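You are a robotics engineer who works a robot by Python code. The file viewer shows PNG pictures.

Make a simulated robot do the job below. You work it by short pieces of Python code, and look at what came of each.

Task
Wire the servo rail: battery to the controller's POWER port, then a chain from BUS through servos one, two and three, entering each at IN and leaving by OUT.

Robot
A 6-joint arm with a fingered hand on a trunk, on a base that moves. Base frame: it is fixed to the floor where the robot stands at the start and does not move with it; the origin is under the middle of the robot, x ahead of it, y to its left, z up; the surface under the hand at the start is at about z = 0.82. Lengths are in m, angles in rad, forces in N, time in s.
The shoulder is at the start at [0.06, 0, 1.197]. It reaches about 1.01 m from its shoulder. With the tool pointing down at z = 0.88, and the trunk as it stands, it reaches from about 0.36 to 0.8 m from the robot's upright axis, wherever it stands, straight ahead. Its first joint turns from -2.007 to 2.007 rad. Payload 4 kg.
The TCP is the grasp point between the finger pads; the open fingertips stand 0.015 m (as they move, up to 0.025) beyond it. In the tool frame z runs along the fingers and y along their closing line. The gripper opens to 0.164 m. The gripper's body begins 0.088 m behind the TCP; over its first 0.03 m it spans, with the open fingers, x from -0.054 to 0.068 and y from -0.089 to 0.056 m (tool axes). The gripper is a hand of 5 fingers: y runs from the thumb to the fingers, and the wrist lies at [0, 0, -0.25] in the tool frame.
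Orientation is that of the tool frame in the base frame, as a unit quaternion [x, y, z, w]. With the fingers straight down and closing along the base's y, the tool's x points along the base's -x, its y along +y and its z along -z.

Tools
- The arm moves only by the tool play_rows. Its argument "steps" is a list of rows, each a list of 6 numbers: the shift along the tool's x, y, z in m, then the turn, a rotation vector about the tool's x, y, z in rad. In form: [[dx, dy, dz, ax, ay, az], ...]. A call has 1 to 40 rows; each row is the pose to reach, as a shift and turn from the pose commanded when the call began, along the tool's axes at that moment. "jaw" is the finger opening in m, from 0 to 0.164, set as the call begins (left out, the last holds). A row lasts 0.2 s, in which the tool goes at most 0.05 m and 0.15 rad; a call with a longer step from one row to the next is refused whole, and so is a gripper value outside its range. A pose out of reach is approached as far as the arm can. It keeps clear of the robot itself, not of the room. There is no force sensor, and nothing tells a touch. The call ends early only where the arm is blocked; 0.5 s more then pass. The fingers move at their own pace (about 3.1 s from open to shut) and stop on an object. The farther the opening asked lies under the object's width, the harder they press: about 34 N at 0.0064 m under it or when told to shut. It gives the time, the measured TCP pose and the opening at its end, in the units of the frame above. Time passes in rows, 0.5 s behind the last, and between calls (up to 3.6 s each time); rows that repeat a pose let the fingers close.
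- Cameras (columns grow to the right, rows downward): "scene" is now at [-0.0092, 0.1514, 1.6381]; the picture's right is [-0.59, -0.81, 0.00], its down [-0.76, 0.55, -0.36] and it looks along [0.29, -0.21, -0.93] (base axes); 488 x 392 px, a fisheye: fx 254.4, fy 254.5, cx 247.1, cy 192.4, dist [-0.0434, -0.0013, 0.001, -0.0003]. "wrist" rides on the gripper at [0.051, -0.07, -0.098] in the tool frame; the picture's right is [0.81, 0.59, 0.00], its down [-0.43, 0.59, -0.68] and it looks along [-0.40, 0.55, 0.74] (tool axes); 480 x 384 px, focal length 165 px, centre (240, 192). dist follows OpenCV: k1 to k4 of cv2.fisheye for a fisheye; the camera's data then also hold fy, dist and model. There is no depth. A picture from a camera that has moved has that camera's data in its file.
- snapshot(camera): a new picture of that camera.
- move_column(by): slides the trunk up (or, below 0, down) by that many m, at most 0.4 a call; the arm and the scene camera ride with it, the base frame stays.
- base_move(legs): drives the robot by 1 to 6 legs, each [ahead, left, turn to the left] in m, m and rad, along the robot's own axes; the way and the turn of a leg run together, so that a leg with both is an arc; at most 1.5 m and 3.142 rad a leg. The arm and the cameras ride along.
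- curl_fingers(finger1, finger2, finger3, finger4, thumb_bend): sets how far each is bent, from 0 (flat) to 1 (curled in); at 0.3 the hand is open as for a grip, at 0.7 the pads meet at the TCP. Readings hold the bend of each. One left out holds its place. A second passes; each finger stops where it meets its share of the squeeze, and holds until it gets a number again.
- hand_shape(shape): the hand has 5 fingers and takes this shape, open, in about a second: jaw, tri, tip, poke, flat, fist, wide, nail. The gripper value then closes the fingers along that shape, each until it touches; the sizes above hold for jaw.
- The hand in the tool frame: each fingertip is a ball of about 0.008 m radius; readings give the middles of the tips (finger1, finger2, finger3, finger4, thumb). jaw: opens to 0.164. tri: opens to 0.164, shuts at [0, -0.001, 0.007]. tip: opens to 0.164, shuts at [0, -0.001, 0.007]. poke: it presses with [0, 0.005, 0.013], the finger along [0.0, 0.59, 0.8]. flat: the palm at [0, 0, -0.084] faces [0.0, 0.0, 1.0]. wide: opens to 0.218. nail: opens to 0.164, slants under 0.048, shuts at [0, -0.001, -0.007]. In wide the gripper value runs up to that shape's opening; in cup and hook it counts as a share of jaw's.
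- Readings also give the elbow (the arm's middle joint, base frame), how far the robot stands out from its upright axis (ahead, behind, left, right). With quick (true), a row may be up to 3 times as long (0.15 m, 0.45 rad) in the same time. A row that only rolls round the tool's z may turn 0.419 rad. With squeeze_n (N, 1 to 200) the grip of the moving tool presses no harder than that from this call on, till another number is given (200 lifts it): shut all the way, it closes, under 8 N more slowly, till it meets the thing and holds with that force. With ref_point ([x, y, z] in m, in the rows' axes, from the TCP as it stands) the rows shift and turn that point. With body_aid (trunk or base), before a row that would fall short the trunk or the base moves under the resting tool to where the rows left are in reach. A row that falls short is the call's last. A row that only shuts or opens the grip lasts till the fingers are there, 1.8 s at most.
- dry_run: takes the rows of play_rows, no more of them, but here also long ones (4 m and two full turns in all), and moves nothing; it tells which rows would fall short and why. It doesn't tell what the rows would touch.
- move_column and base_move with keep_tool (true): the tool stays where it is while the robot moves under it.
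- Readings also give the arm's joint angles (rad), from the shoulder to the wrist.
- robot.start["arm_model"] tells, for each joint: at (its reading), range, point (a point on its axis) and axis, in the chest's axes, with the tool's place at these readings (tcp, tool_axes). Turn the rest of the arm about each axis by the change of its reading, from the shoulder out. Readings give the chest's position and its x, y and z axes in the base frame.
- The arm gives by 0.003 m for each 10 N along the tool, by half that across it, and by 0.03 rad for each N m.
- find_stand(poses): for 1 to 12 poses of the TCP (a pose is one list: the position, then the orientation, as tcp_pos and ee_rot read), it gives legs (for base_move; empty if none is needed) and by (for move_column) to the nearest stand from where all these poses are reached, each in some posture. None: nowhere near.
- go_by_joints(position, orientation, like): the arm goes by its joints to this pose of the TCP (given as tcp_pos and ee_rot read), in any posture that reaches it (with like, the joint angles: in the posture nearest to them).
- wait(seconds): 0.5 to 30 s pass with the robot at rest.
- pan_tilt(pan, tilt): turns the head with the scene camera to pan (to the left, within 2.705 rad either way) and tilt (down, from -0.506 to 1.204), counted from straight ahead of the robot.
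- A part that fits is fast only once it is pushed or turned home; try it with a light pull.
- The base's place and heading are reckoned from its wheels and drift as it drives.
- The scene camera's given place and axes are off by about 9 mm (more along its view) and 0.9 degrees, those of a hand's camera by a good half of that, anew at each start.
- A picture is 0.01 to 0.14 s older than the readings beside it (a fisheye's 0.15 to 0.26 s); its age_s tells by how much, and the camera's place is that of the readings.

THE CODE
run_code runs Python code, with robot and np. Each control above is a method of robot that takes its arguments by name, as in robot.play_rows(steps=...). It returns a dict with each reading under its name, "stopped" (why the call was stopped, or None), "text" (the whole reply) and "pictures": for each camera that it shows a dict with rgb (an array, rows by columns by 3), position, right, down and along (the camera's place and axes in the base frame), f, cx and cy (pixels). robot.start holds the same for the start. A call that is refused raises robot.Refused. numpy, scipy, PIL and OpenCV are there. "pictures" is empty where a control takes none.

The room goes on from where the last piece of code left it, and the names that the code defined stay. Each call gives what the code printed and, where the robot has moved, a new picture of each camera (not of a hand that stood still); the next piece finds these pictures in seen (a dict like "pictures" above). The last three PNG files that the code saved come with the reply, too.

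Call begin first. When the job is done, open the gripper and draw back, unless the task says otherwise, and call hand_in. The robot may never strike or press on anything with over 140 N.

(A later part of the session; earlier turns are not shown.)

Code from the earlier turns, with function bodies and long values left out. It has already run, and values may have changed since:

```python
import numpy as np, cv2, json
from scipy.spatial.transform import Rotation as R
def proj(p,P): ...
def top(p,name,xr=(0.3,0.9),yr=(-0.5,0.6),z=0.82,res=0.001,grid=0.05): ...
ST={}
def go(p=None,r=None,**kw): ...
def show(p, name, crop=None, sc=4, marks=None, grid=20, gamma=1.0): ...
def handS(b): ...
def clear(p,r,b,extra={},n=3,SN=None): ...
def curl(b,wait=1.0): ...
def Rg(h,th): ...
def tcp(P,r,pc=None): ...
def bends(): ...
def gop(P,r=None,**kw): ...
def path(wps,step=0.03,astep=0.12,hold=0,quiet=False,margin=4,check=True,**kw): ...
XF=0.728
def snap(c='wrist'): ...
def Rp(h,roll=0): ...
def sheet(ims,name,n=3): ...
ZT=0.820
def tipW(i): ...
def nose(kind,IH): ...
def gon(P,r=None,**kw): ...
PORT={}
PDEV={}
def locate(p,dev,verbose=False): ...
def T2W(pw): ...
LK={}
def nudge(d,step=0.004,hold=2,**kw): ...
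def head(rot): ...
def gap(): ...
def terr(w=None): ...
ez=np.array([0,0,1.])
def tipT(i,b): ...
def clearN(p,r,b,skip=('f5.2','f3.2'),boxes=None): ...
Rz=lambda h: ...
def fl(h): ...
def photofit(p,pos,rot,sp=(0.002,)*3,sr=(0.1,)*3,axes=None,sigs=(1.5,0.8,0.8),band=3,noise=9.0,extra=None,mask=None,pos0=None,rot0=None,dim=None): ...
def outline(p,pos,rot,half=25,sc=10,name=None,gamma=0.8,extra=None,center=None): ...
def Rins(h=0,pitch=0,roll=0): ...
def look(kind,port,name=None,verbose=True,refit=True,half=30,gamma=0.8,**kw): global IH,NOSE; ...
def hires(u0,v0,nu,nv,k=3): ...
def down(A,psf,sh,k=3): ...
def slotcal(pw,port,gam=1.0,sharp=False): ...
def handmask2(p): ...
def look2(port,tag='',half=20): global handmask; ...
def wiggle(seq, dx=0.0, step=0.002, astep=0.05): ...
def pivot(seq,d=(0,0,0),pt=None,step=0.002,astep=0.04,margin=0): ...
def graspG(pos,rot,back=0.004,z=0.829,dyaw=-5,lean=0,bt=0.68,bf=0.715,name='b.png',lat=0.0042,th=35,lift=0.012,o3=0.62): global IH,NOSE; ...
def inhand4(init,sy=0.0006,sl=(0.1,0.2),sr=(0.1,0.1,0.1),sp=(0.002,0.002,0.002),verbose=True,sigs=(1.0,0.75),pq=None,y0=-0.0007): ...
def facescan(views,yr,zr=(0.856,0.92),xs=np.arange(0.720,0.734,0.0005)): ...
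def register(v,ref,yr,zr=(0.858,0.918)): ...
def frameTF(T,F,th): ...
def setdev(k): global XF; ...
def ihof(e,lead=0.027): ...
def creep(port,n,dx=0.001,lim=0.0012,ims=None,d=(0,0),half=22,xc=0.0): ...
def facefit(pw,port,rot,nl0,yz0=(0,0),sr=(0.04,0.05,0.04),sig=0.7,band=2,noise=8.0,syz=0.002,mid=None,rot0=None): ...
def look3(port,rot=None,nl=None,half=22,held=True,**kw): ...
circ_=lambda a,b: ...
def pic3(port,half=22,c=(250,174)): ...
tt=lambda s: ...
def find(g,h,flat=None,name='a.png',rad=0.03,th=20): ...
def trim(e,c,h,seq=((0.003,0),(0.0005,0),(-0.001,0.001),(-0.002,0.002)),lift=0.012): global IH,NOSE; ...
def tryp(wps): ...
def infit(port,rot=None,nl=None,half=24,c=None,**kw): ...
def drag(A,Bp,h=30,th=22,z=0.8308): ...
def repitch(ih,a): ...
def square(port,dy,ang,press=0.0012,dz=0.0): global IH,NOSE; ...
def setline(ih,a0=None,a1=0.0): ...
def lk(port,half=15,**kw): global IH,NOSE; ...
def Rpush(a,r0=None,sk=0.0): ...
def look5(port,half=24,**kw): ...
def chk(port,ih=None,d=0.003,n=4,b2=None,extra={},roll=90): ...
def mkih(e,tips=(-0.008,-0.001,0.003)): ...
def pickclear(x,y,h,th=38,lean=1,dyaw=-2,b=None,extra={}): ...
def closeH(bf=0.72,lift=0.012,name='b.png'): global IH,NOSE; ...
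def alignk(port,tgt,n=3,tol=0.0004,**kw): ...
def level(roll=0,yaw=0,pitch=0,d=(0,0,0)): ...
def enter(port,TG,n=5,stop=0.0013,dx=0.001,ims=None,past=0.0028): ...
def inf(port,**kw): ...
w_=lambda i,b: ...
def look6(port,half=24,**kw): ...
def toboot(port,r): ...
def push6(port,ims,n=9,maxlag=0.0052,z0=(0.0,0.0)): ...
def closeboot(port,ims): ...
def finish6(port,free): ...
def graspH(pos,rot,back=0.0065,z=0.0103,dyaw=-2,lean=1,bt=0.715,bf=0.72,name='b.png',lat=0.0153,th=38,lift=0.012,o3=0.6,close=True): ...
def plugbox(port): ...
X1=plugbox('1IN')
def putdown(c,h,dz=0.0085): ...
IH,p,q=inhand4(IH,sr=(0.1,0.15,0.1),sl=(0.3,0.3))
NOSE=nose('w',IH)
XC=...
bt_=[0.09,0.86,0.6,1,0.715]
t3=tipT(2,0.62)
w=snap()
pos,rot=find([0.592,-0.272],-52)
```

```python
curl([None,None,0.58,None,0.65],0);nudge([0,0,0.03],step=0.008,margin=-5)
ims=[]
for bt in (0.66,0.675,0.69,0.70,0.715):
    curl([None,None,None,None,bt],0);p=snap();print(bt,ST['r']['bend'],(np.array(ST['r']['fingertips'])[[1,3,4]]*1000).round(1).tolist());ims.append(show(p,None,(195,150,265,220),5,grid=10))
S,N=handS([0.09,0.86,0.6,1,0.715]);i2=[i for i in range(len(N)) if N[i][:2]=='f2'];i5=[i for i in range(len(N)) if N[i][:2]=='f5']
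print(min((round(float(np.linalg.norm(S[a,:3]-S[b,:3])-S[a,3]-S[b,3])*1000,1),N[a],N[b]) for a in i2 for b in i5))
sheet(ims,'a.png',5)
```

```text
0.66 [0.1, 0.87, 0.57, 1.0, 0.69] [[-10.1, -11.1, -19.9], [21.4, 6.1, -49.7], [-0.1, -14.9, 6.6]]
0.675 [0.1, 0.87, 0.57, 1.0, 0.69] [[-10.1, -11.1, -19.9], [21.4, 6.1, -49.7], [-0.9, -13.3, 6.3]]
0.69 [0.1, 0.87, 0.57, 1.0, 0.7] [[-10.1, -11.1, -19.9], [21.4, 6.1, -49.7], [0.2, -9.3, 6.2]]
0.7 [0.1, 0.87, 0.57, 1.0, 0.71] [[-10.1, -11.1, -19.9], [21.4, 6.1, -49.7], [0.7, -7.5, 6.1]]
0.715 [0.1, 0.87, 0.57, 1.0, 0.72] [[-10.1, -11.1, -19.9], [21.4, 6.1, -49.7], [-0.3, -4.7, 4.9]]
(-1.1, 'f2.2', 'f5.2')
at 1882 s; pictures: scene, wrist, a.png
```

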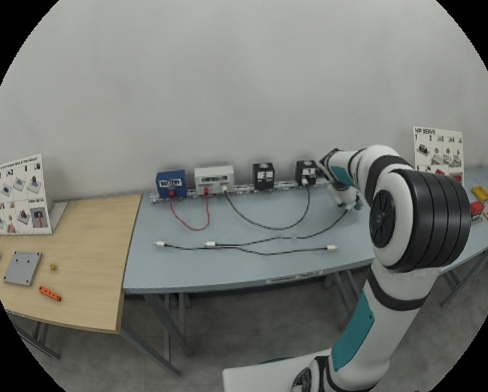

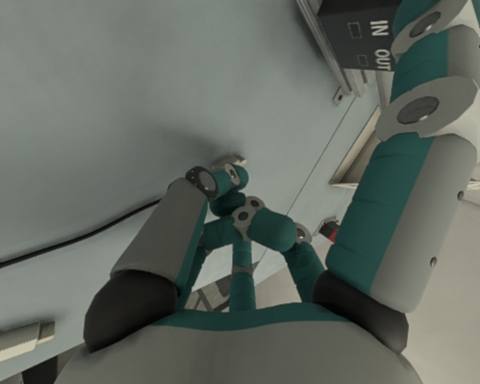

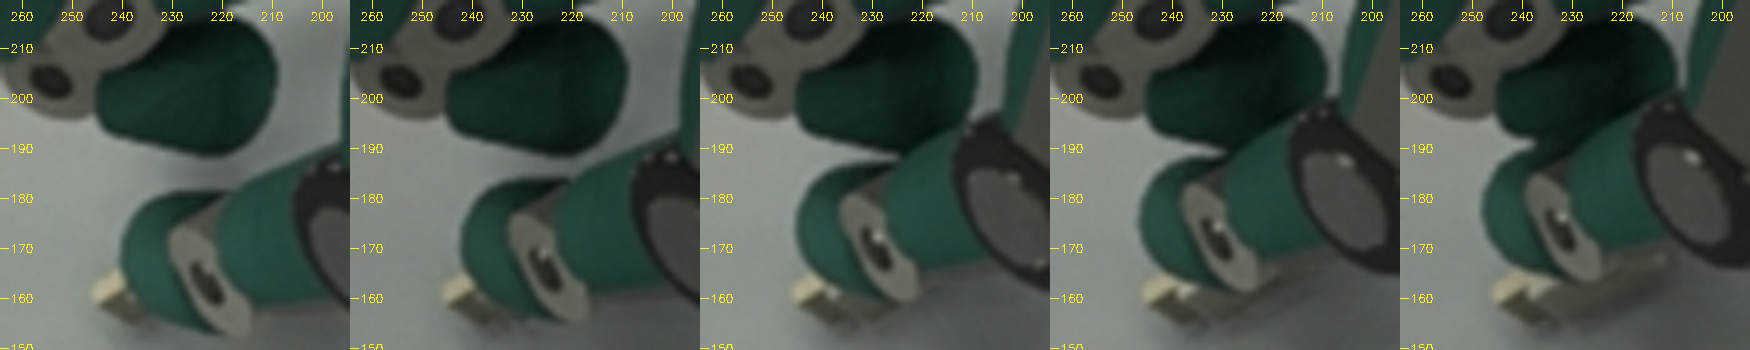

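```python
def graspH(pos,rot,back=0.0065,z=0.0103,dyaw=-2,lean=1,bt=0.69,bf=0.74,name='b.png',lat=0.0153,th=38,lift=0.012,o3=0.62,close=True):
    h=head(rot);f,l=fl(h)
    curl([None,None,o3,None,None],0);curl([None,None,None,None,bt],0.5)
    T=np.array([0,-0.0056,0.0053]) if bt==0.715 else np.array([0,-0.0098+(bt-0.69)*0.18,0.0063]);F=tipT(2,0.635+(0.715-bt)*0.9)
    r=R.from_rotvec(-f*np.radians(lean))*Rz(h+dyaw)*frameTF(T,F,th);P=np.r_[pos[:2],ZT+z]-back*f+lat*l
    print('clear',clearN(tcp(P,r,T),r,bends())[:2])
    tt=lambda:[(np.array([f,l,ez])@(tipW(i)-np.r_[pos[:2],ZT])*1000).round(1) for i in (4,2)]+[ST['r']['bend'],gap(),(np.array(ST['r']['fingertips'][4])*1000).round(1)]
    g=lambda d,**k:go(tcp(P+d,r,T),r,quiet=True,**k)
    g([0,0,0.018]+0.001*l,hold=1,step=0.008);e1=terr();t0=list(ST['r']['fingertips'][4])
    g([0,0,0.0045]+0.001*l-e1,hold=2,margin=-3,step=0.004);e2=terr()
    e=0.4*e1+0.6*e2;print('track err',e1*1000,e2*1000)
    g(-e+0.0005*l,hold=2,margin=-5,step=0.003)
    w0=snap();e3=terr(w0)-e+0.0005*l;print('err',e3*1000,'tips',*tt())
    if e3[2]>0.0009 and list(ST['r']['fingertips'][4])==t0: nudge([0,0,-0.7*e3[2]],margin=-5);w0=snap();print('lowered',*tt())
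    ok=list(ST['r']['fingertips'][4])==t0
    if not ok:
        nudge([0,0,0.0012]+0.0005*l,margin=-5);curl([None,None,None,None,bt],0.5);w0=snap();print('thumb moved; raised',*tt())
    p0,r0,_=photofit(w0,pos,Rp(h,0),sp=(0.003,0.003,0.0005),sr=(0.02,0.02,0.06),sigs=(1.5,0.85));ims=[outline(w0,p0,r0,22,9)];print('plug moved',np.array([f,l,ez])@(p0-pos)*1000)
    LK.update(p0=p0,r0=r0,gims=ims)
    if close and ok: closeH(bf,lift,name)
    else: sheet(ims,name,3)
pos,rot=find([0.592,-0.268],-42)
graspH(pos,rot,back=0.0065,lean=0.5,lift=0);print(ST['r']['bend'],(np.array(ST['r']['fingertips'])*1000).round(1).tolist())
```

```text
[(0.147, False), (0.147, False), (0.148, False), (0.419, True), (0.419, True), (0.42, True)]
on edge [ 0.5971 -0.2684  0.827 ] -50.2
clear [(np.float64(13.0), 'table', 'f5.1'), (np.float64(23.8), 's3', 'f1.2')]
track err [-3.3896  0.2464 -1.4133] [-1.642  -1.0966 -1.5369]
err [ 0.5861 -0.521   0.4884] tips [-5.5 15.3 11.1] [ -7.9 -16.8   9.9] [0.1, 0.87, 0.62, 1.0, 0.7] 32.1 [ 0.  -9.1  6.3]
plug moved [ 0.9493 -1.4939  0.0933]
tips [-9.4 11.8 18.4] [ -5.1 -11.8  10.7] [0.1, 0.87, 0.63, 1.0, 0.81] 25.2
closed [ 0.5969 -0.2719  0.8282] [ 11.    1.5 -41.8]
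[0.1, 0.87, 0.63, 1.0, 0.81] [[108.9, -37.1, -8.6], [-10.1, -11.1, -19.9], [-9.7, 17.8, 9.4], [21.4, 6.1, -49.7], [-0.1, -3.1, -0.8]]
at 1893 s; pictures: scene, wrist, a.png, b.png
```

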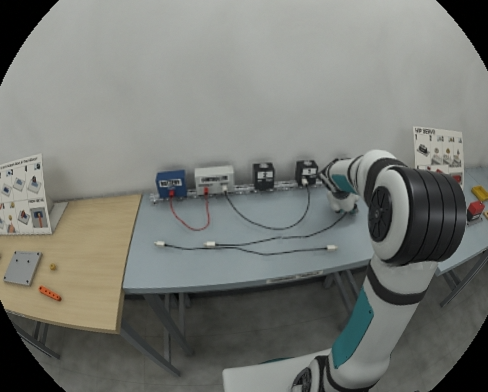

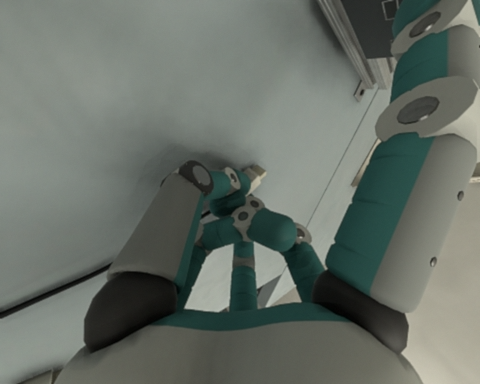

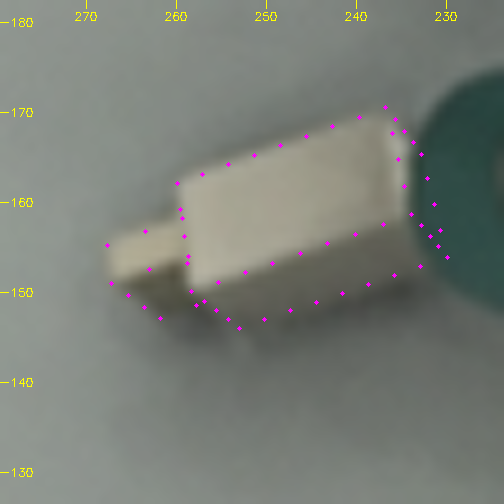

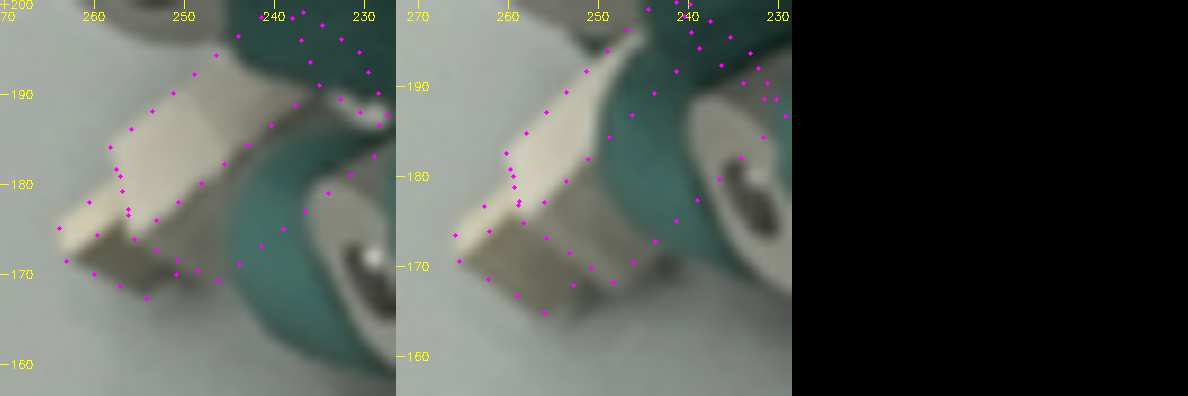

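```python
curl([None,None,0.58,None,0.63],0);nudge([0,0,0.035],step=0.008,margin=-5)
curl([None,None,0.5,None,0.55],0);curl([None,0.61,None,None,None],0.5);curl([None,0.61,None,1.0,None],0)
print(ST['r']['bend'],(np.array(ST['r']['fingertips'])*1000).round(1).tolist())
pos,rot=find([0.598,-0.27],-46)
graspH(pos,rot,back=0.0075,lean=1,bt=0.715,bf=0.72,o3=0.6,th=39,lift=0);print(ST['r']['bend'],(np.array(ST['r']['fingertips'])*1000).round(1).tolist())
```

```text
[0.1, 0.61, 0.5, 1.0, 0.55] [[108.9, -37.1, -8.6], [15.0, 20.3, 7.0], [-27.7, 38.7, 6.3], [20.4, 5.3, -46.4], [0.1, -39.1, 7.1]]
[(0.155, False), (0.155, False), (0.156, False), (0.413, True), (0.413, True), (0.414, True)]
on edge [ 0.5976 -0.2689  0.8273] -51.1
clear [(np.float64(9.6), 'table', 'f5.1'), (np.float64(25.7), 's3', 'f1.2')]
track err [-1.8469 -1.557  -0.3912] [-1.9248 -1.7468 -1.413 ]
err [ 0.5913  0.3982 -0.6273] tips [-7.9 17.5  9.8] [ -9.5 -16.2  10.1] [0.1, 0.61, 0.6, 1.0, 0.71] 33.7 [-0.5 -6.1  4.6]
thumb moved; raised [-6.8 16.6 11.1] [ -9.4 -16.9  12.2] [0.08, 0.61, 0.6, 1.0, 0.71] 33.7 [-0.3 -6.   5.8]
plug moved [-0.3576  0.0706 -0.1476]
[0.08, 0.61, 0.6, 1.0, 0.71] [[110.6, -36.1, -10.3], [15.0, 20.3, 7.0], [-17.2, 23.1, 6.6], [20.4, 5.3, -46.4], [-0.3, -6.0, 5.8]]
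at 1910 s; pictures: scene, wrist, a.png, b.png
```

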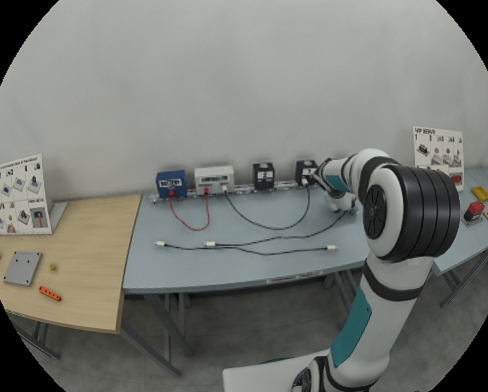

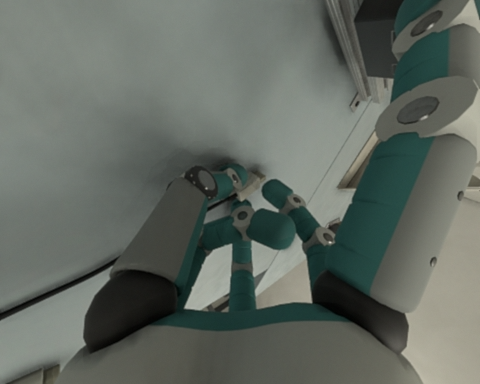

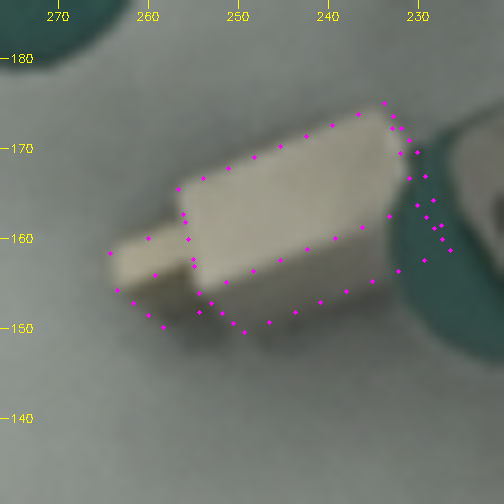

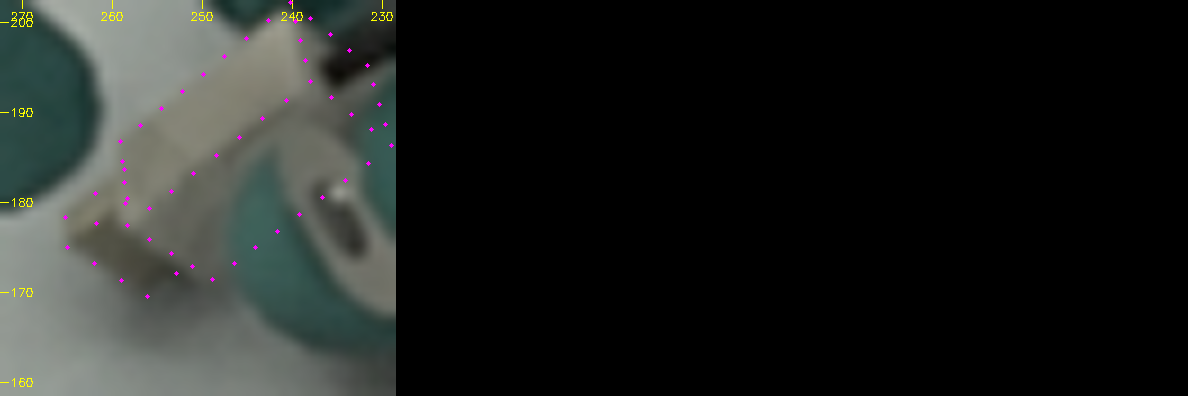

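```python
t0=list(ST['r']['fingertips'][4]);nudge([0,0,-0.0007],margin=-5);print(t0,ST['r']['fingertips'][4],tipW(4),tipW(2))
if list(ST['r']['fingertips'][4])==t0:
    closeH(0.72,0);print(ST['r']['bend'],(np.array(ST['r']['fingertips'])*1000).round(1).tolist())
```

```text
[-0.0003, -0.006, 0.0058] [-0.0003, -0.006, 0.0058] [ 0.6062 -0.2531  0.8311] [ 0.5785 -0.2722  0.8322]
tips [-7.9 18.3 10.9] [-4.3 -6.3  9.6] [0.0, 0.61, 0.63, 1.0, 0.7] 24.9
closed [ 0.6064 -0.2655  0.8272] [  1.    2.4 -40.1]
[0.0, 0.61, 0.63, 1.0, 0.7] [[111.5, -36.0, -11.0], [15.0, 20.3, 7.0], [-9.1, 15.6, 11.2], [20.4, 5.3, -46.4], [-0.1, -6.8, 5.2]]
at 1913 s; pictures: scene, wrist, b.png
```

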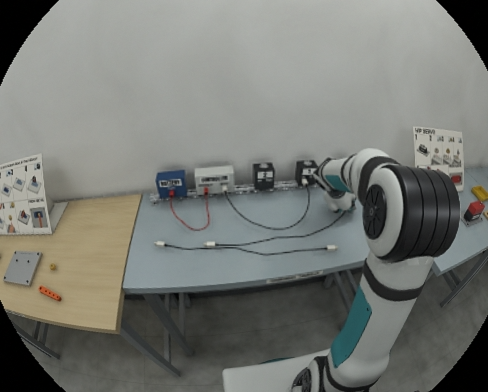

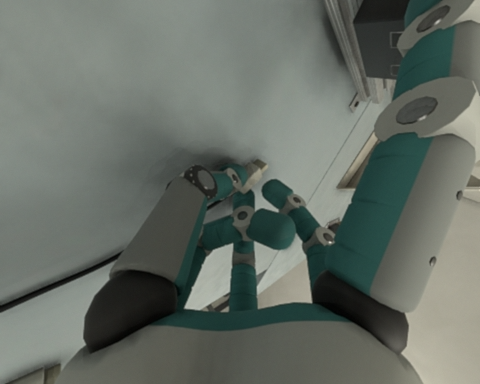

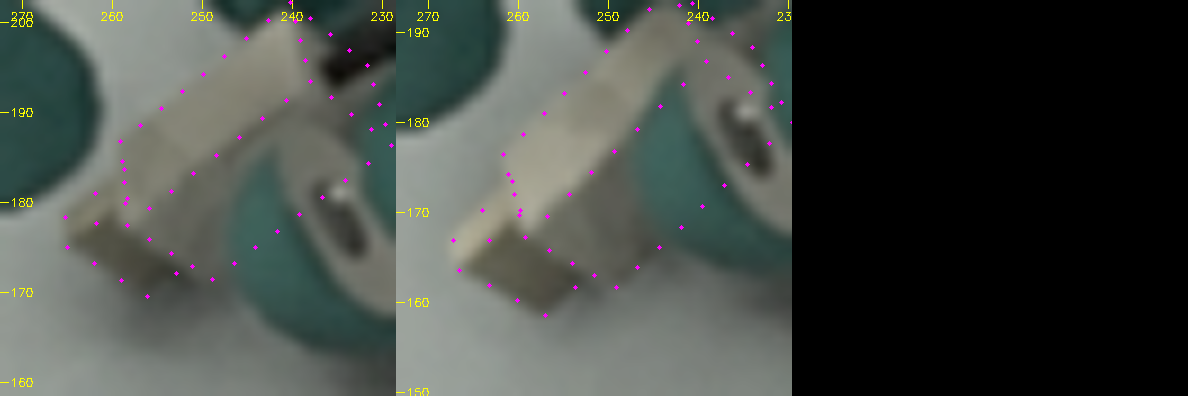

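```python
nudge([0,0,0.006],margin=-5)
def ihk(**kw):
    global IH,NOSE
    IH,p,q=inhand4(IH,**{'sr':(0.12,0.08,0.08),'sl':(0.2,0.2),**kw});NOSE=nose('w',IH);LK['q']=q;print('     ',ST['r']['bend'],(q['tips'][[2,4]].ravel()*1000).round(1));return outline(q,*IH,22,7)
ims=[ihk()]
b=bends();b[1]=0.3;print(clearN(ST['cp'],ST['cR'],b))
for b2 in (0.45,0.3,0.545):
    curl([None,b2,None,None,None],0);ims.append(ihk())
sheet(ims,'a.png',4)
BH=bends();print([(b2,chk('1OUT',b2=b2,extra=X1,n=3)) for b2 in (0.53,0.55,0.57)])
```

```text
in hand: tips in plug [-10.9  -0.9   3.2] line [1.4 1.2] rpy [16.7  5.6  5.6] nose [32.7 -1.3 -6.4] rms 6.4 gap 23.7
      [0.0, 0.61, 0.63, 1.0, 0.71] [-10.3  14.9  11.6  -0.1  -5.5   5.2]
[(np.float64(17.5), 'table', 'f5.1'), (np.float64(25.9), 's3', 'f1.2'), (np.float64(48.1), 'rail', 'f1.2'), (np.float64(50.8), 's1', 'f1.1')]
in hand: tips in plug [-10.3  -0.7   2.8] line [ 2.4 -2.3] rpy [19.1  4.9  5.9] nose [32.2 -1.1 -5.8] rms 6.1 gap 23.9
      [0.0, 0.46, 0.63, 1.0, 0.69] [-10.3  14.9  11.6  -0.1  -5.9   5.6]
in hand: tips in plug [-9.9 -0.8  2.4] line [ 1.7 -1.4] rpy [25.2  3.4  8.1] nose [31.5 -1.2 -3.9] rms 6.9 gap 24.2
      [0.0, 0.35, 0.62, 1.0, 0.71] [-11.   15.5  12.6  -0.3  -4.2   3.6]
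in hand: tips in plug [-10.4  -0.7   3.3] line [2.  3.7] rpy [23.8  5.2  9.3] nose [31.8 -1.7 -5.9] rms 6.0 gap 24.5
      [0.0, 0.54, 0.61, 1.0, 0.73] [-11.7  16.7  13.3  -0.2  -2.4   3.2]
[(0.53, [(8.2, 'rail', 'f2.2'), (11.0, 's1', 'f2.2'), (16.4, 'table', 'f3.0')]), (0.55, [(8.3, 's1', 'f2.2'), (11.1, 'rail', 'f2.2'), (16.4, 'table', 'f3.0')]), (0.57, [(6.3, 's1', 'f2.2'), (14.0, 'rail', 'f2.2'), (16.4, 'table', 'f3.0')])]
at 1917 s; pictures: scene, wrist, a.png
```

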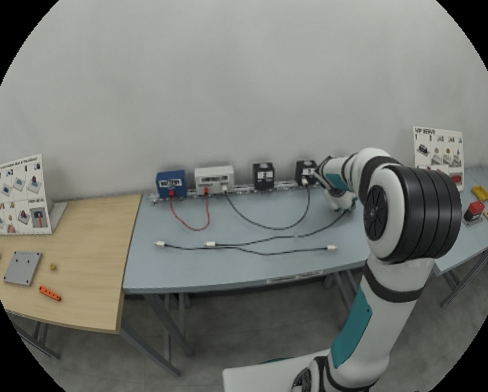

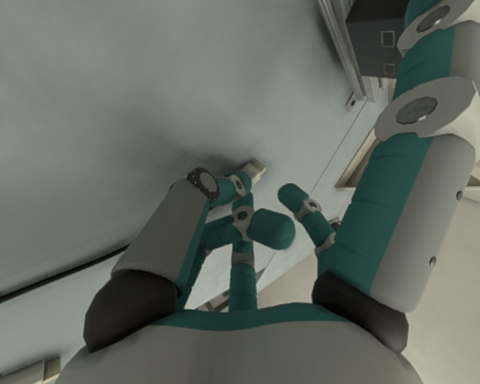

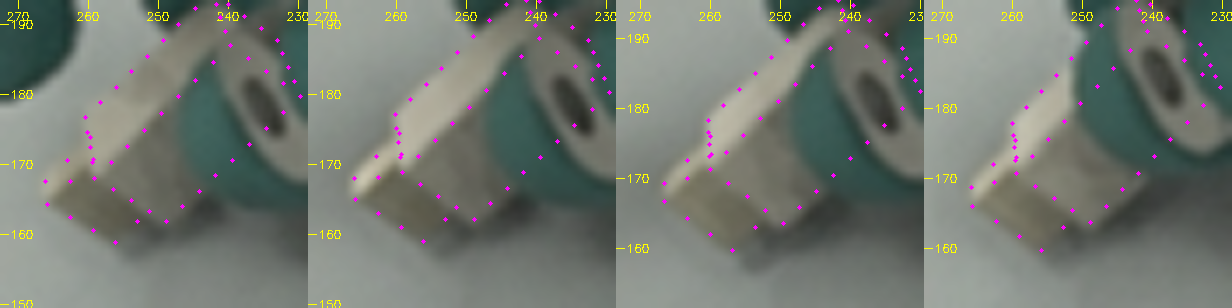

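```python
nudge([0,0,0.035],step=0.008,hold=0)
P=PORT['1OUT'];r1=Rins(-15,15,50)
path([(tcp([0.64,-0.215,0.895],r1,NOSE),r1),(tcp(P+[-0.04,0,0.008],Rins(0,3,87),NOSE),Rins(0,3,87))],step=0.012,astep=0.08,hold=2)
ihk(sr=(0.08,0.15,0.08));BH=bends()
print(chk('1OUT',extra=X1))
gon(P+[-0.015,0.002,0.003],Rins(0,0,90),step=0.008,astep=0.05,hold=2)
LK['c']=(257,168)
look('w','1OUT',half=28,sl=(0.3,0.3),sr=(0.06,0.1,0.08));sheet([LK['im']],'a.png',1)
```

```text
t 1923.1 p [ 0.6518 -0.1773  0.8884] err [-0.0015 -0.0008 -0.0006] rerr [-0.003   0.0027 -0.005 ] w 0.1036 stop None J [0.66, 0.445, 0.0, 1.686, 1.203, 1.236, 0.639]
in hand: tips in plug [-10.   -2.3   6.8] line [4.8 2.4] rpy [30.1 -1.2 10.2] nose [30.7  0.  -3.2] rms 8.1 gap 24.4
      [0.0, 0.54, 0.61, 1.0, 0.74] [-12.2  18.1  12.9  -0.2   0.5   1.1]
[(8.5, 'rail', 'f2.2'), (9.1, 's1', 'f2.2'), (11.2, 'wall', 'f1.2'), (12.7, 's3', 'f2.0')]
t 1924.4 p [ 0.6779 -0.1758  0.8808] err [-0.0021 -0.0005 -0.0011] rerr [ 0.0008  0.0011 -0.0017] w 0.1036 stop None J [0.62, 0.538, 0.0, 1.532, 1.122, 1.272, 0.665]
in hand: tips in plug [-9.9 -2.4  7.2] line [4.  2.3] rpy [30.2 -1.2  9.2] nose [30.8 -0.2 -3.4] rms 8.2 gap 24.4
loc [0.95, 0.94, 0.97, 0.99, 0.99, 1.0, 0.99, 0.0, 0.67] shift [ 0.0448 -2.9118  0.6249] res 1.8
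  nose-port mm [-17.99  -0.2    1.52] ray@face [ 17.3 -48.8] rpy [90.1  1.  -0.4] | tool vs cmd [-3.  -2.3 -1.1] tips [-12.2  18.1  12.9  -0.2   0.5   1.1]
at 1925 s; pictures: scene, wrist, a.png
```

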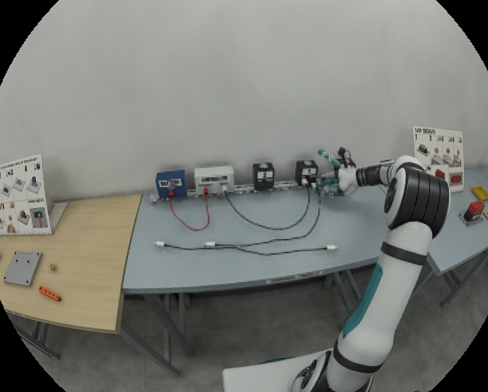

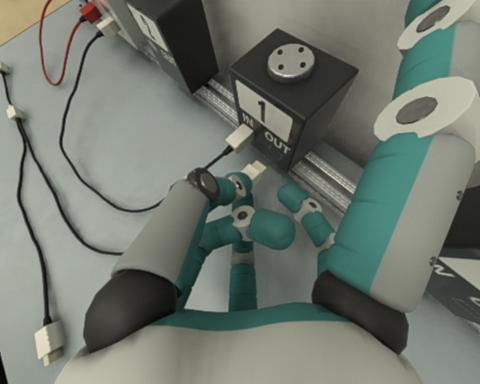

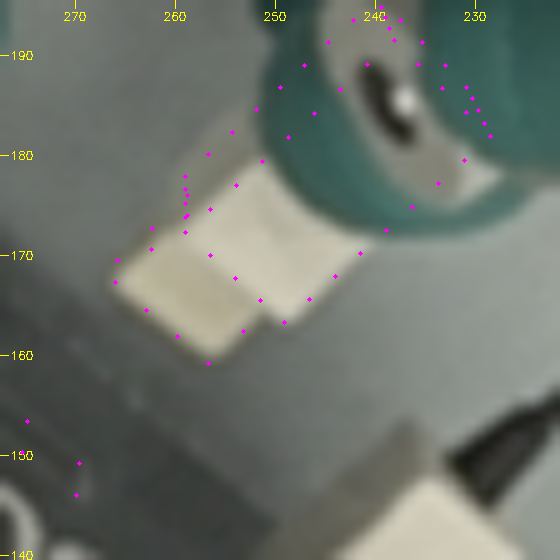

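```python
def lk(port,half=15,**kw):
    global IH,NOSE
    IH,p,q=inhand4(IH,**{'sr':(0.03,0.05,0.04),'sp':(0.0008,)*3,'sl':(0.2,0.08),'verbose':False,**kw});NOSE=nose('w',IH)
    pw=locate(p,PDEV[port],False);tp_,tr=T2W(pw);N=tp_+tr.apply(NOSE);t=q['tips'];mid=(t[2]+t[4])/2;m=IH[1].inv().apply(mid-IH[0])
    o=pw['position'];u=(N-o)/np.linalg.norm(N-o);k=0.0037+0.6*(-0.0012-m[1])/0.85;e=N+k*u-PORT[port]
    Nf=o+(N-o)*(XF-o[0])/(N[0]-o[0]);f=lambda v:' '.join('%.1f'%x for x in v)
    print('e',f(e*1000),'| ray',f((Nf-PORT[port])[1:]*1000),'| rpy',f((tr*IH[1]).as_euler('xyz',degrees=True)),'| lag',f((tp_-ST['cp'])*1000),'| tips',f(m*1000),'gap',gap(),'th',f(t[4][1:]*1000),'cmdx %.1f'%(ST['cp'][0]*1000))
    P=PORT[port];ex=[P+[0,a*0.0066,b*0.0027] for a in(-1,1) for b in(-1,1)]
    im=outline(q,*IH,half,int(225/half),None,extra=proj(pw,np.array(ex)),gamma=0.6,center=LK.get('c',(250,168)))
    LK.update(e=e,pw=pw,q=q,im=im,tr=tr,tp=tp_,ray=(Nf-PORT[port])[1:]);return im
LK['c']=(259,165)
lk('1OUT');ims=[alignk('1OUT',[-0.004,0,0],n=2)]
enter('1OUT',np.zeros(3),n=3,ims=ims)
sheet(ims,'a.png',4)
```

```text
e -16.5 1.3 -2.7 | ray 17.4 -48.9 | rpy 90.2 1.3 -0.3 | lag -3.0 -2.3 -1.1 | tips -9.9 -2.5 7.2 gap 24.4 th 0.5 1.1 cmdx 680.0
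e -3.6 -0.4 -0.6 | ray 3.1 -10.6 | rpy 89.4 1.2 0.2 | lag -2.6 -2.8 -1.7 | tips -10.0 -2.5 6.9 gap 24.4 th 0.5 1.1 cmdx 692.5
e -4.9 -0.7 0.7 | ray 4.0 -12.9 | rpy 89.2 1.1 0.1 | lag -3.5 -3.5 -1.1 | tips -10.0 -2.5 6.9 gap 24.4 th 0.5 1.1 cmdx 692.0
e -3.0 0.7 -0.1 | ray 3.7 -8.6 | rpy 89.7 1.6 0.4 | lag -2.6 -2.7 -1.1 | tips -10.0 -2.4 6.9 gap 24.4 th 0.5 1.1 cmdx 693.0
e -2.0 0.6 -0.6 | ray 2.5 -6.2 | rpy 90.0 2.0 0.2 | lag -2.6 -2.3 -1.5 | tips -10.1 -2.3 7.0 gap 24.4 th 0.5 1.1 cmdx 694.0
e -1.2 0.4 -0.2 | ray 1.6 -3.6 | rpy 90.5 3.0 0.0 | lag -2.8 -2.2 -1.0 | tips -10.0 -2.2 7.3 gap 24.4 th 0.5 1.1 cmdx 695.0
at 1929 s; pictures: scene, wrist, a.png
```

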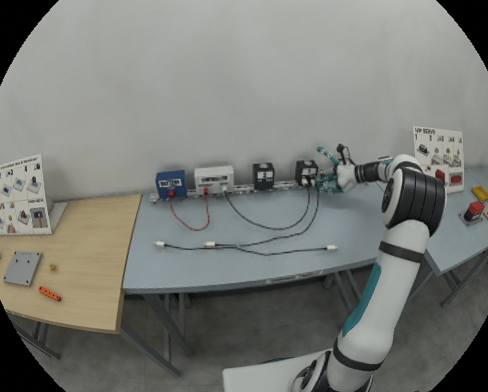

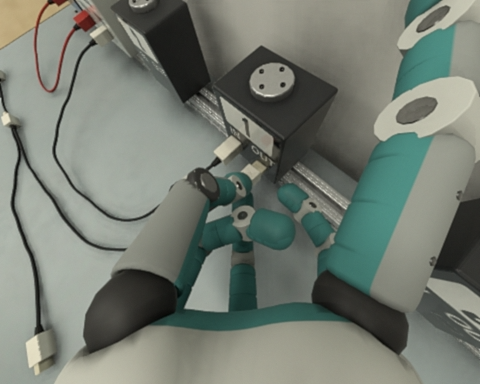

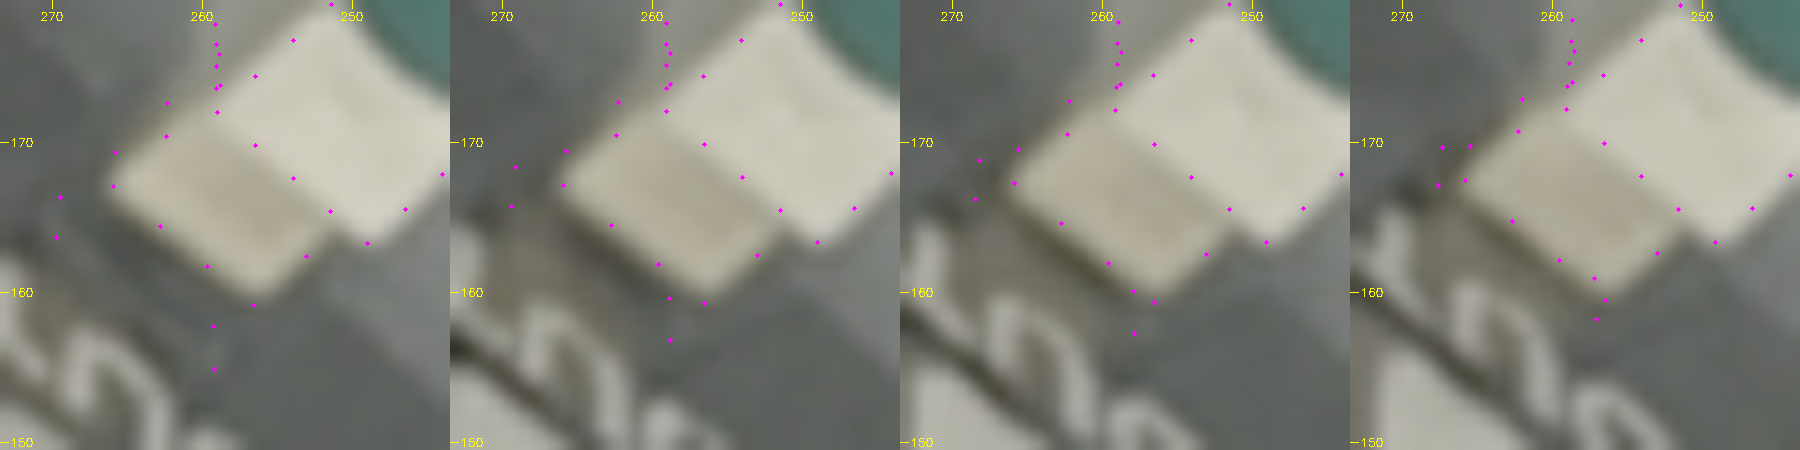

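```python
ims=[];enter('1OUT',np.zeros(3),n=4,ims=ims,stop=0.0011)
sheet(ims,'a.png',4)
```

```text
e -1.8 -0.1 4.6 | ray 1.7 -0.4 | rpy 91.3 13.5 11.0 | lag -3.0 -3.1 -0.4 | tips -7.7 2.8 -6.5 gap 26.1 th -18.0 11.7 cmdx 696.0
e -3.9 3.1 -1.4 | ray 7.6 -13.2 | rpy 84.0 16.7 13.8 | lag -2.9 -3.0 -0.8 | tips -10.5 -0.2 1.4 gap 12.8 th 1.5 0.5 cmdx 696.2
e -9.1 4.8 -2.7 | ray 17.3 -35.3 | rpy 75.2 26.0 29.4 | lag -3.0 -3.3 0.2 | tips -7.8 0.3 -1.2 gap 12.8 th 1.5 0.5 cmdx 697.2
e -9.0 4.7 -4.3 | ray 17.8 -38.0 | rpy 71.8 32.1 34.7 | lag -3.0 -3.3 -0.2 | tips -8.0 -0.4 -2.6 gap 12.8 th 1.5 0.5 cmdx 698.2
at 1933 s; pictures: scene, wrist, a.png
```

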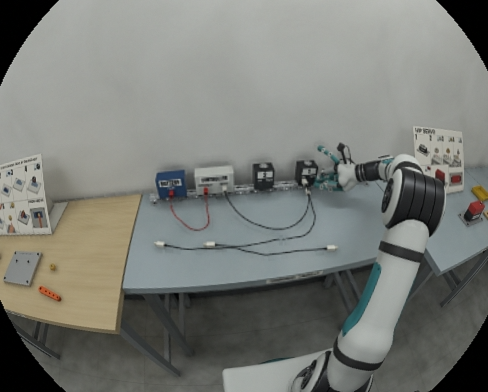

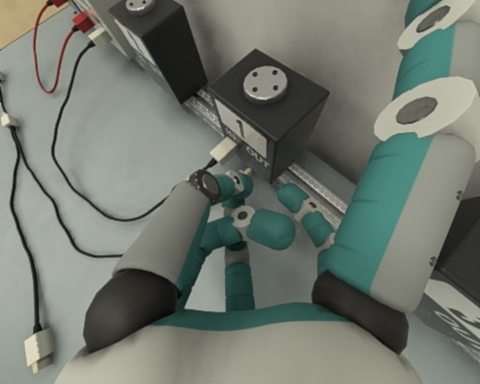

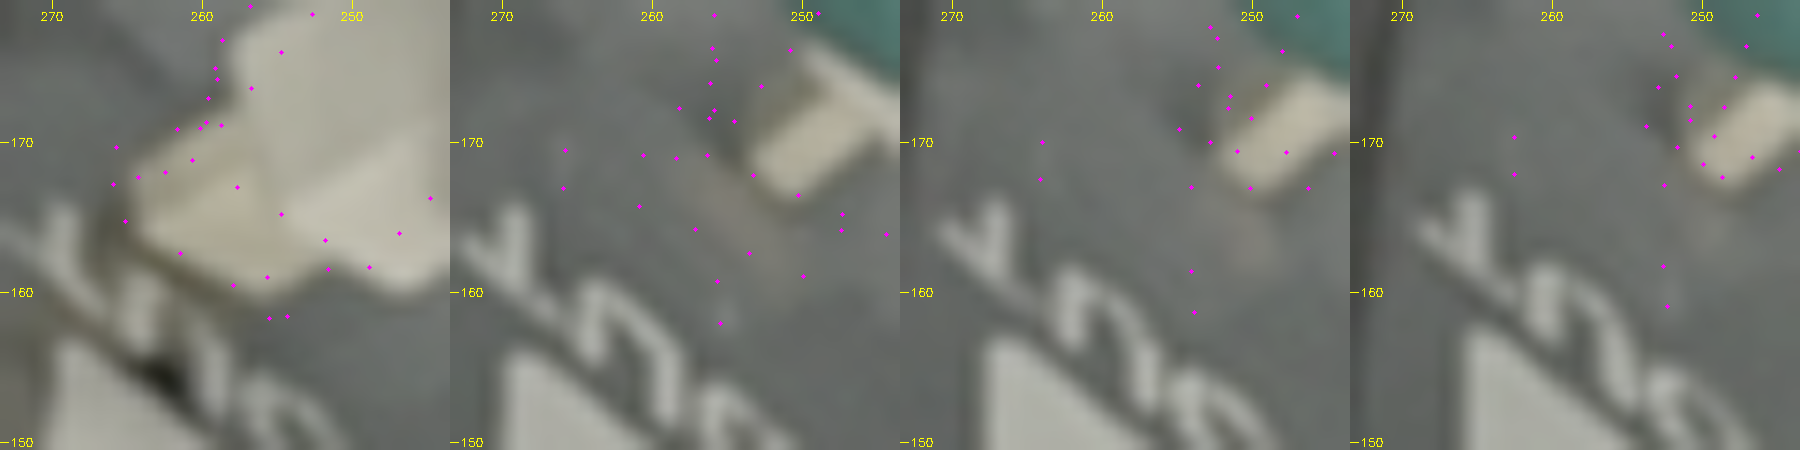

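```python
nudge([-0.03,-0.01,0.015],step=0.008,hold=0)
curl([None,None,0.6,None,0.62],0);curl([None,0.61,None,None,None],0)
r=Rg(-30,20);print(tryp([(tcp([0.60,-0.20,0.93],r),r)]))
gop([0.60,-0.20,0.93],r,hold=3)
w=snap();top(w,'a.png',xr=(0.50,0.76),yr=(-0.30,0.0),res=0.0004,z=0.825,grid=0.02)
```

```text
every row is in reach
t 1939.5 p [ 0.6002 -0.2025  0.9382] err [-0.0015 -0.0015  0.    ] rerr [-0.0005  0.0014 -0.0013] w 0.0991 stop None J [0.33, 0.141, 0.0, 1.662, -0.082, 0.998, 1.487]
at 1940 s; pictures: scene, wrist, a.png
```

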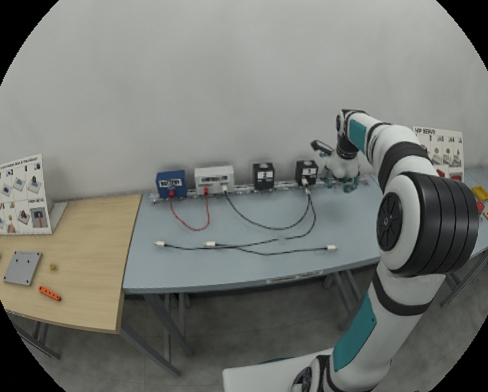

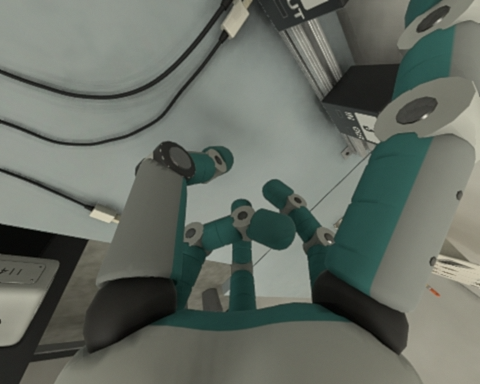

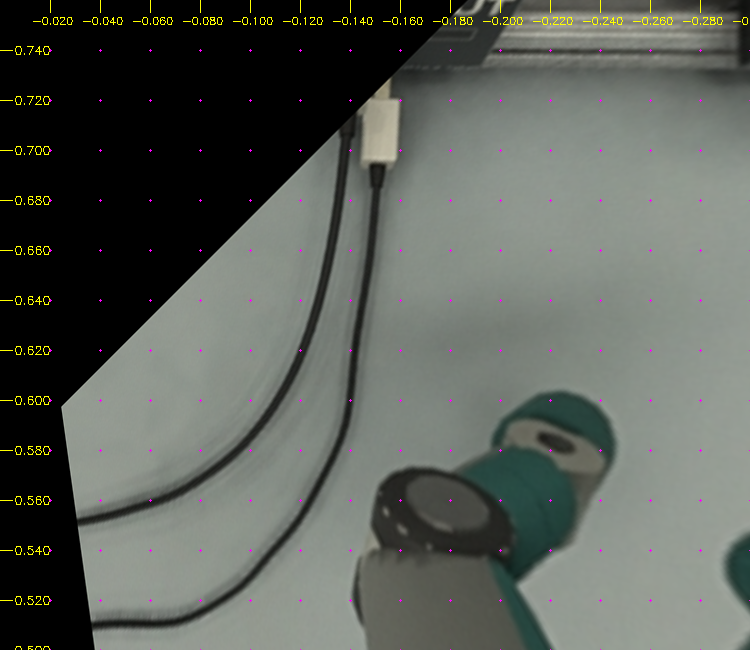

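```python
gop([0.565,-0.12,0.895],Rg(30,22),quiet=True)
drag([0.566,-0.108],[[0.548,-0.16],[0.532,-0.215]],h=30)
gop([0.55,-0.21,0.90],Rg(-30,20),quiet=True,hold=3)
w=snap();top(w,'a.png',xr=(0.48,0.72),yr=(-0.34,-0.08),res=0.0004,z=0.827,grid=0.02)
```

```text
[ 0.5658 -0.1083  0.8309]
[ 0.5319 -0.2126  0.8318]
at 1952 s; pictures: scene, wrist, a.png
```

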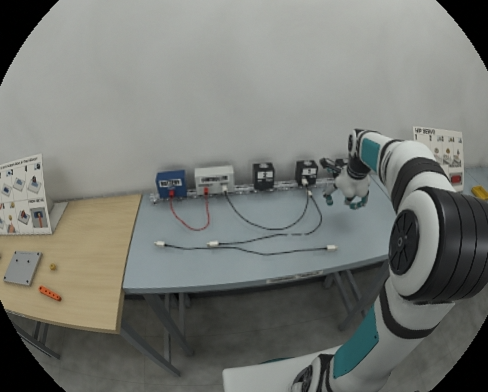

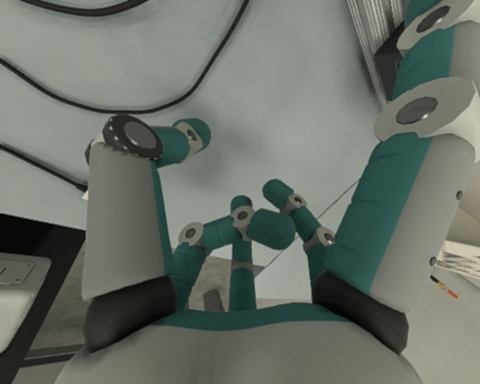

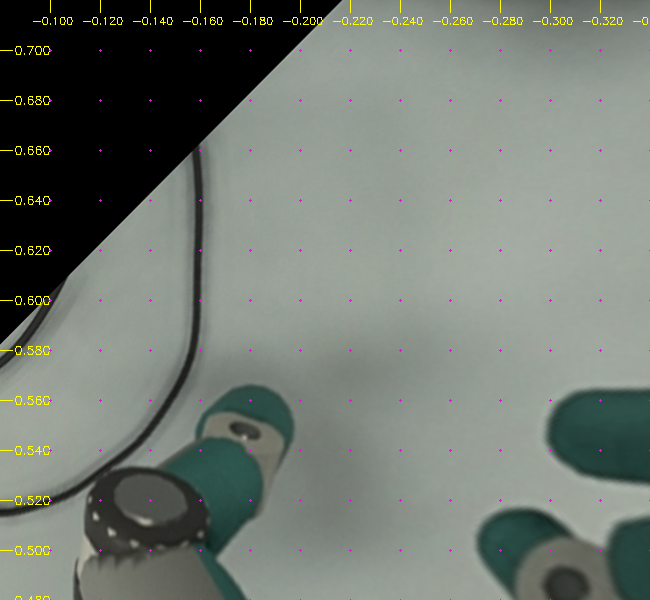

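```python
t3=tipT(2,0.62)
for h in (30,45):
    r=R.from_rotvec(np.radians(8)*fl(h)[0])*Rg(h,22);p_=tcp([0.625,-0.144,0.83],r,t3)
    print(h,[(float(c[0]),c[1],c[2]) for c in clear(p_,r,[0.0,0.61,0.62,1,0.5],extra=XC,n=5)],(p_+r.apply(tipT(4,0.5))).round(3))
gop([0.60,-0.15,0.90],Rg(40,22),quiet=True)
drag([0.622,-0.145],[[0.610,-0.19],[0.585,-0.235]],h=40,z=0.8297)
gop([0.57,-0.22,0.90],Rg(-10,20),quiet=True,hold=3)
w=snap();top(w,'a.png',xr=(0.48,0.72),yr=(-0.34,-0.08),res=0.0004,z=0.827,grid=0.02)
```

```text
30 [(-14.7, 'C2', 'f2.2'), (-8.7, 'C1', 'f2.1'), (-4.5, 'C3', 'f5.2'), (2.0, 'table', 'f3.2'), (18.6, '1IN', 'f2.1')] [ 0.584 -0.087  0.837]
45 [(-16.8, 'C2', 'f2.2'), (-6.3, 'C1', 'f2.1'), (1.7, 'C3', 'f5.2'), (2.0, 'table', 'f3.2'), (20.4, '1IN', 'f2.1')] [ 0.571 -0.1    0.837]
[ 0.621  -0.1441  0.8294]
[ 0.5847 -0.2349  0.8312]
at 1965 s; pictures: scene, wrist, a.png
```

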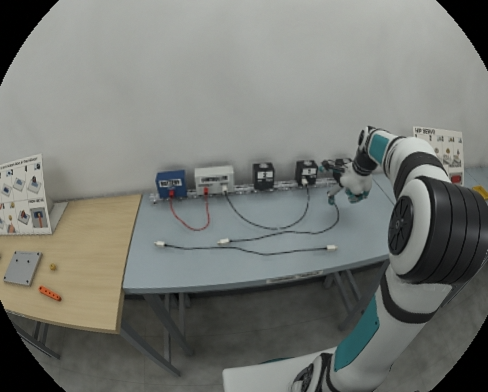

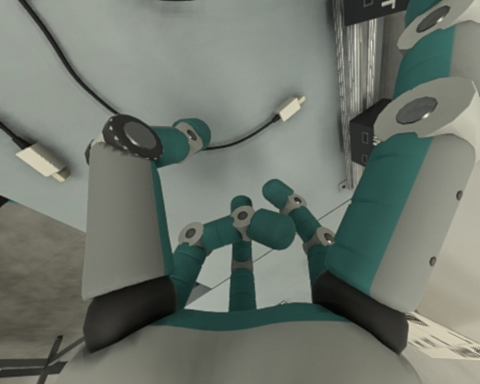

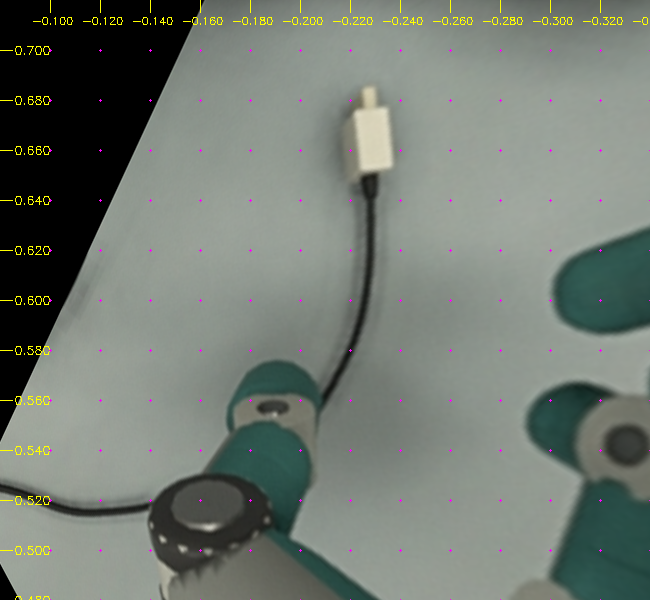

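```python
r=R.from_rotvec(np.radians(8)*fl(30)[0])*Rg(30,22);c=clear(tcp([0.61,-0.211,0.83],r,t3),r,[0.0,0.61,0.62,1,0.5],extra=XC,n=3);print(c)
assert c[1][0]>5
gop([0.60,-0.21,0.90],Rg(30,22),quiet=True)
drag([0.608,-0.211],[[0.585,-0.235],[0.53,-0.262]],h=30,z=0.8297)
gop([0.56,-0.24,0.90],Rg(-10,20),quiet=True,hold=3)
w=snap();top(w,'a.png',xr=(0.48,0.72),yr=(-0.36,-0.10),res=0.0004,z=0.827,grid=0.02)
```

```text
[(np.float64(2.0), 'table', 'f3.2'), (np.float64(27.9), 'C3', 'f5.2'), (np.float64(34.7), 'C1', 'f1.2')]
[ 0.6076 -0.2109  0.8313]
[ 0.5286 -0.2624  0.8323]
at 1977 s; pictures: scene, wrist, a.png
```

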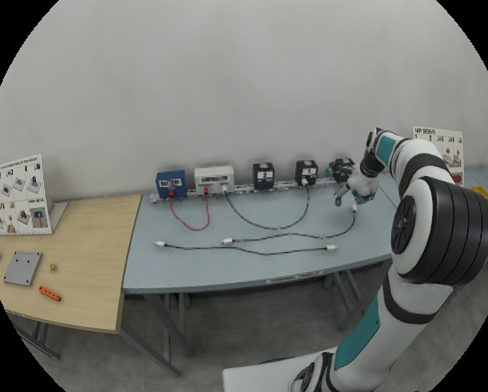

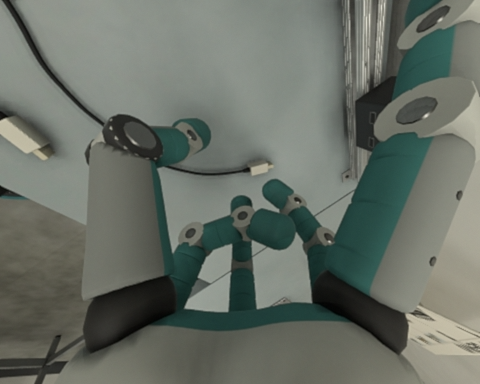

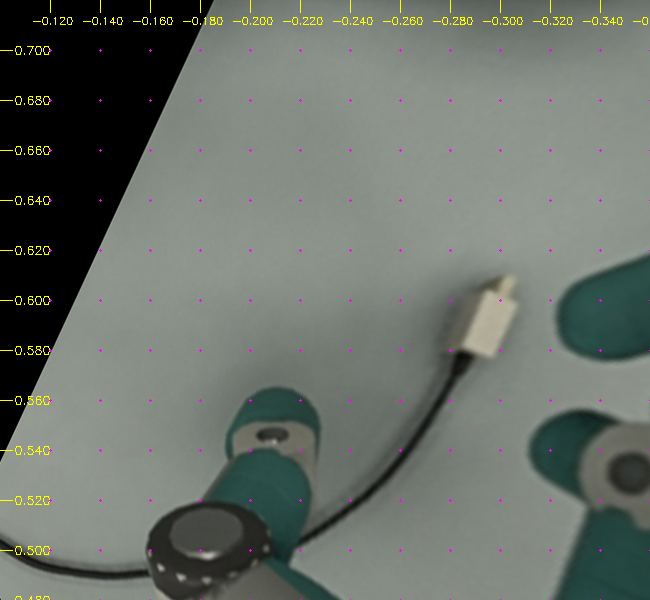

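```python
curl([None,0.62,None,None,None],0)
pos,rot=find([0.591,-0.292],-24);print(pickclear(pos[0],pos[1],head(rot),extra=XC))
graspH(pos,rot,back=0.007,lean=1,bt=0.715,bf=0.72,o3=0.6,th=39,z=0.0106,lift=0);print(ST['r']['bend'],(np.array(ST['r']['fingertips'])*1000).round(1).tolist())
```

```text
[(0.212, False), (0.212, False), (0.212, False), (0.408, True), (0.409, True), (0.659, True)]
on edge [ 0.5887 -0.2921  0.8273] -23.8
(61.0, 's3', 'f1.2')
clear [(np.float64(9.9), 'table', 'f5.1'), (np.float64(54.9), 's1', 'f1.2')]
track err [-2.0651 -2.0942 -1.539 ] [-2.5316 -1.6786 -1.5151]
err [ 0.7149 -0.1284  0.5581] tips [-6.  16.9  9.9] [ -8.8 -16.8  11.7] [0.0, 0.62, 0.6, 1.0, 0.69] 33.8 [-0.5 -6.5  5.9]
plug moved [0.5503 0.8859 0.1407]
tips [-6.2 15.9 10.3] [-4.  -8.   9.2] [0.0, 0.62, 0.63, 1.0, 0.7] 24.0
closed [ 0.5935 -0.2872  0.8266] [ -2.7   3.7 -20.9]
[0.0, 0.62, 0.63, 1.0, 0.7] [[111.5, -36.0, -11.0], [15.0, 19.8, 5.6], [-9.7, 14.8, 10.7], [20.4, 5.3, -46.4], [0.4, -6.5, 6.2]]
at 1988 s; pictures: scene, wrist, a.png, b.png
```

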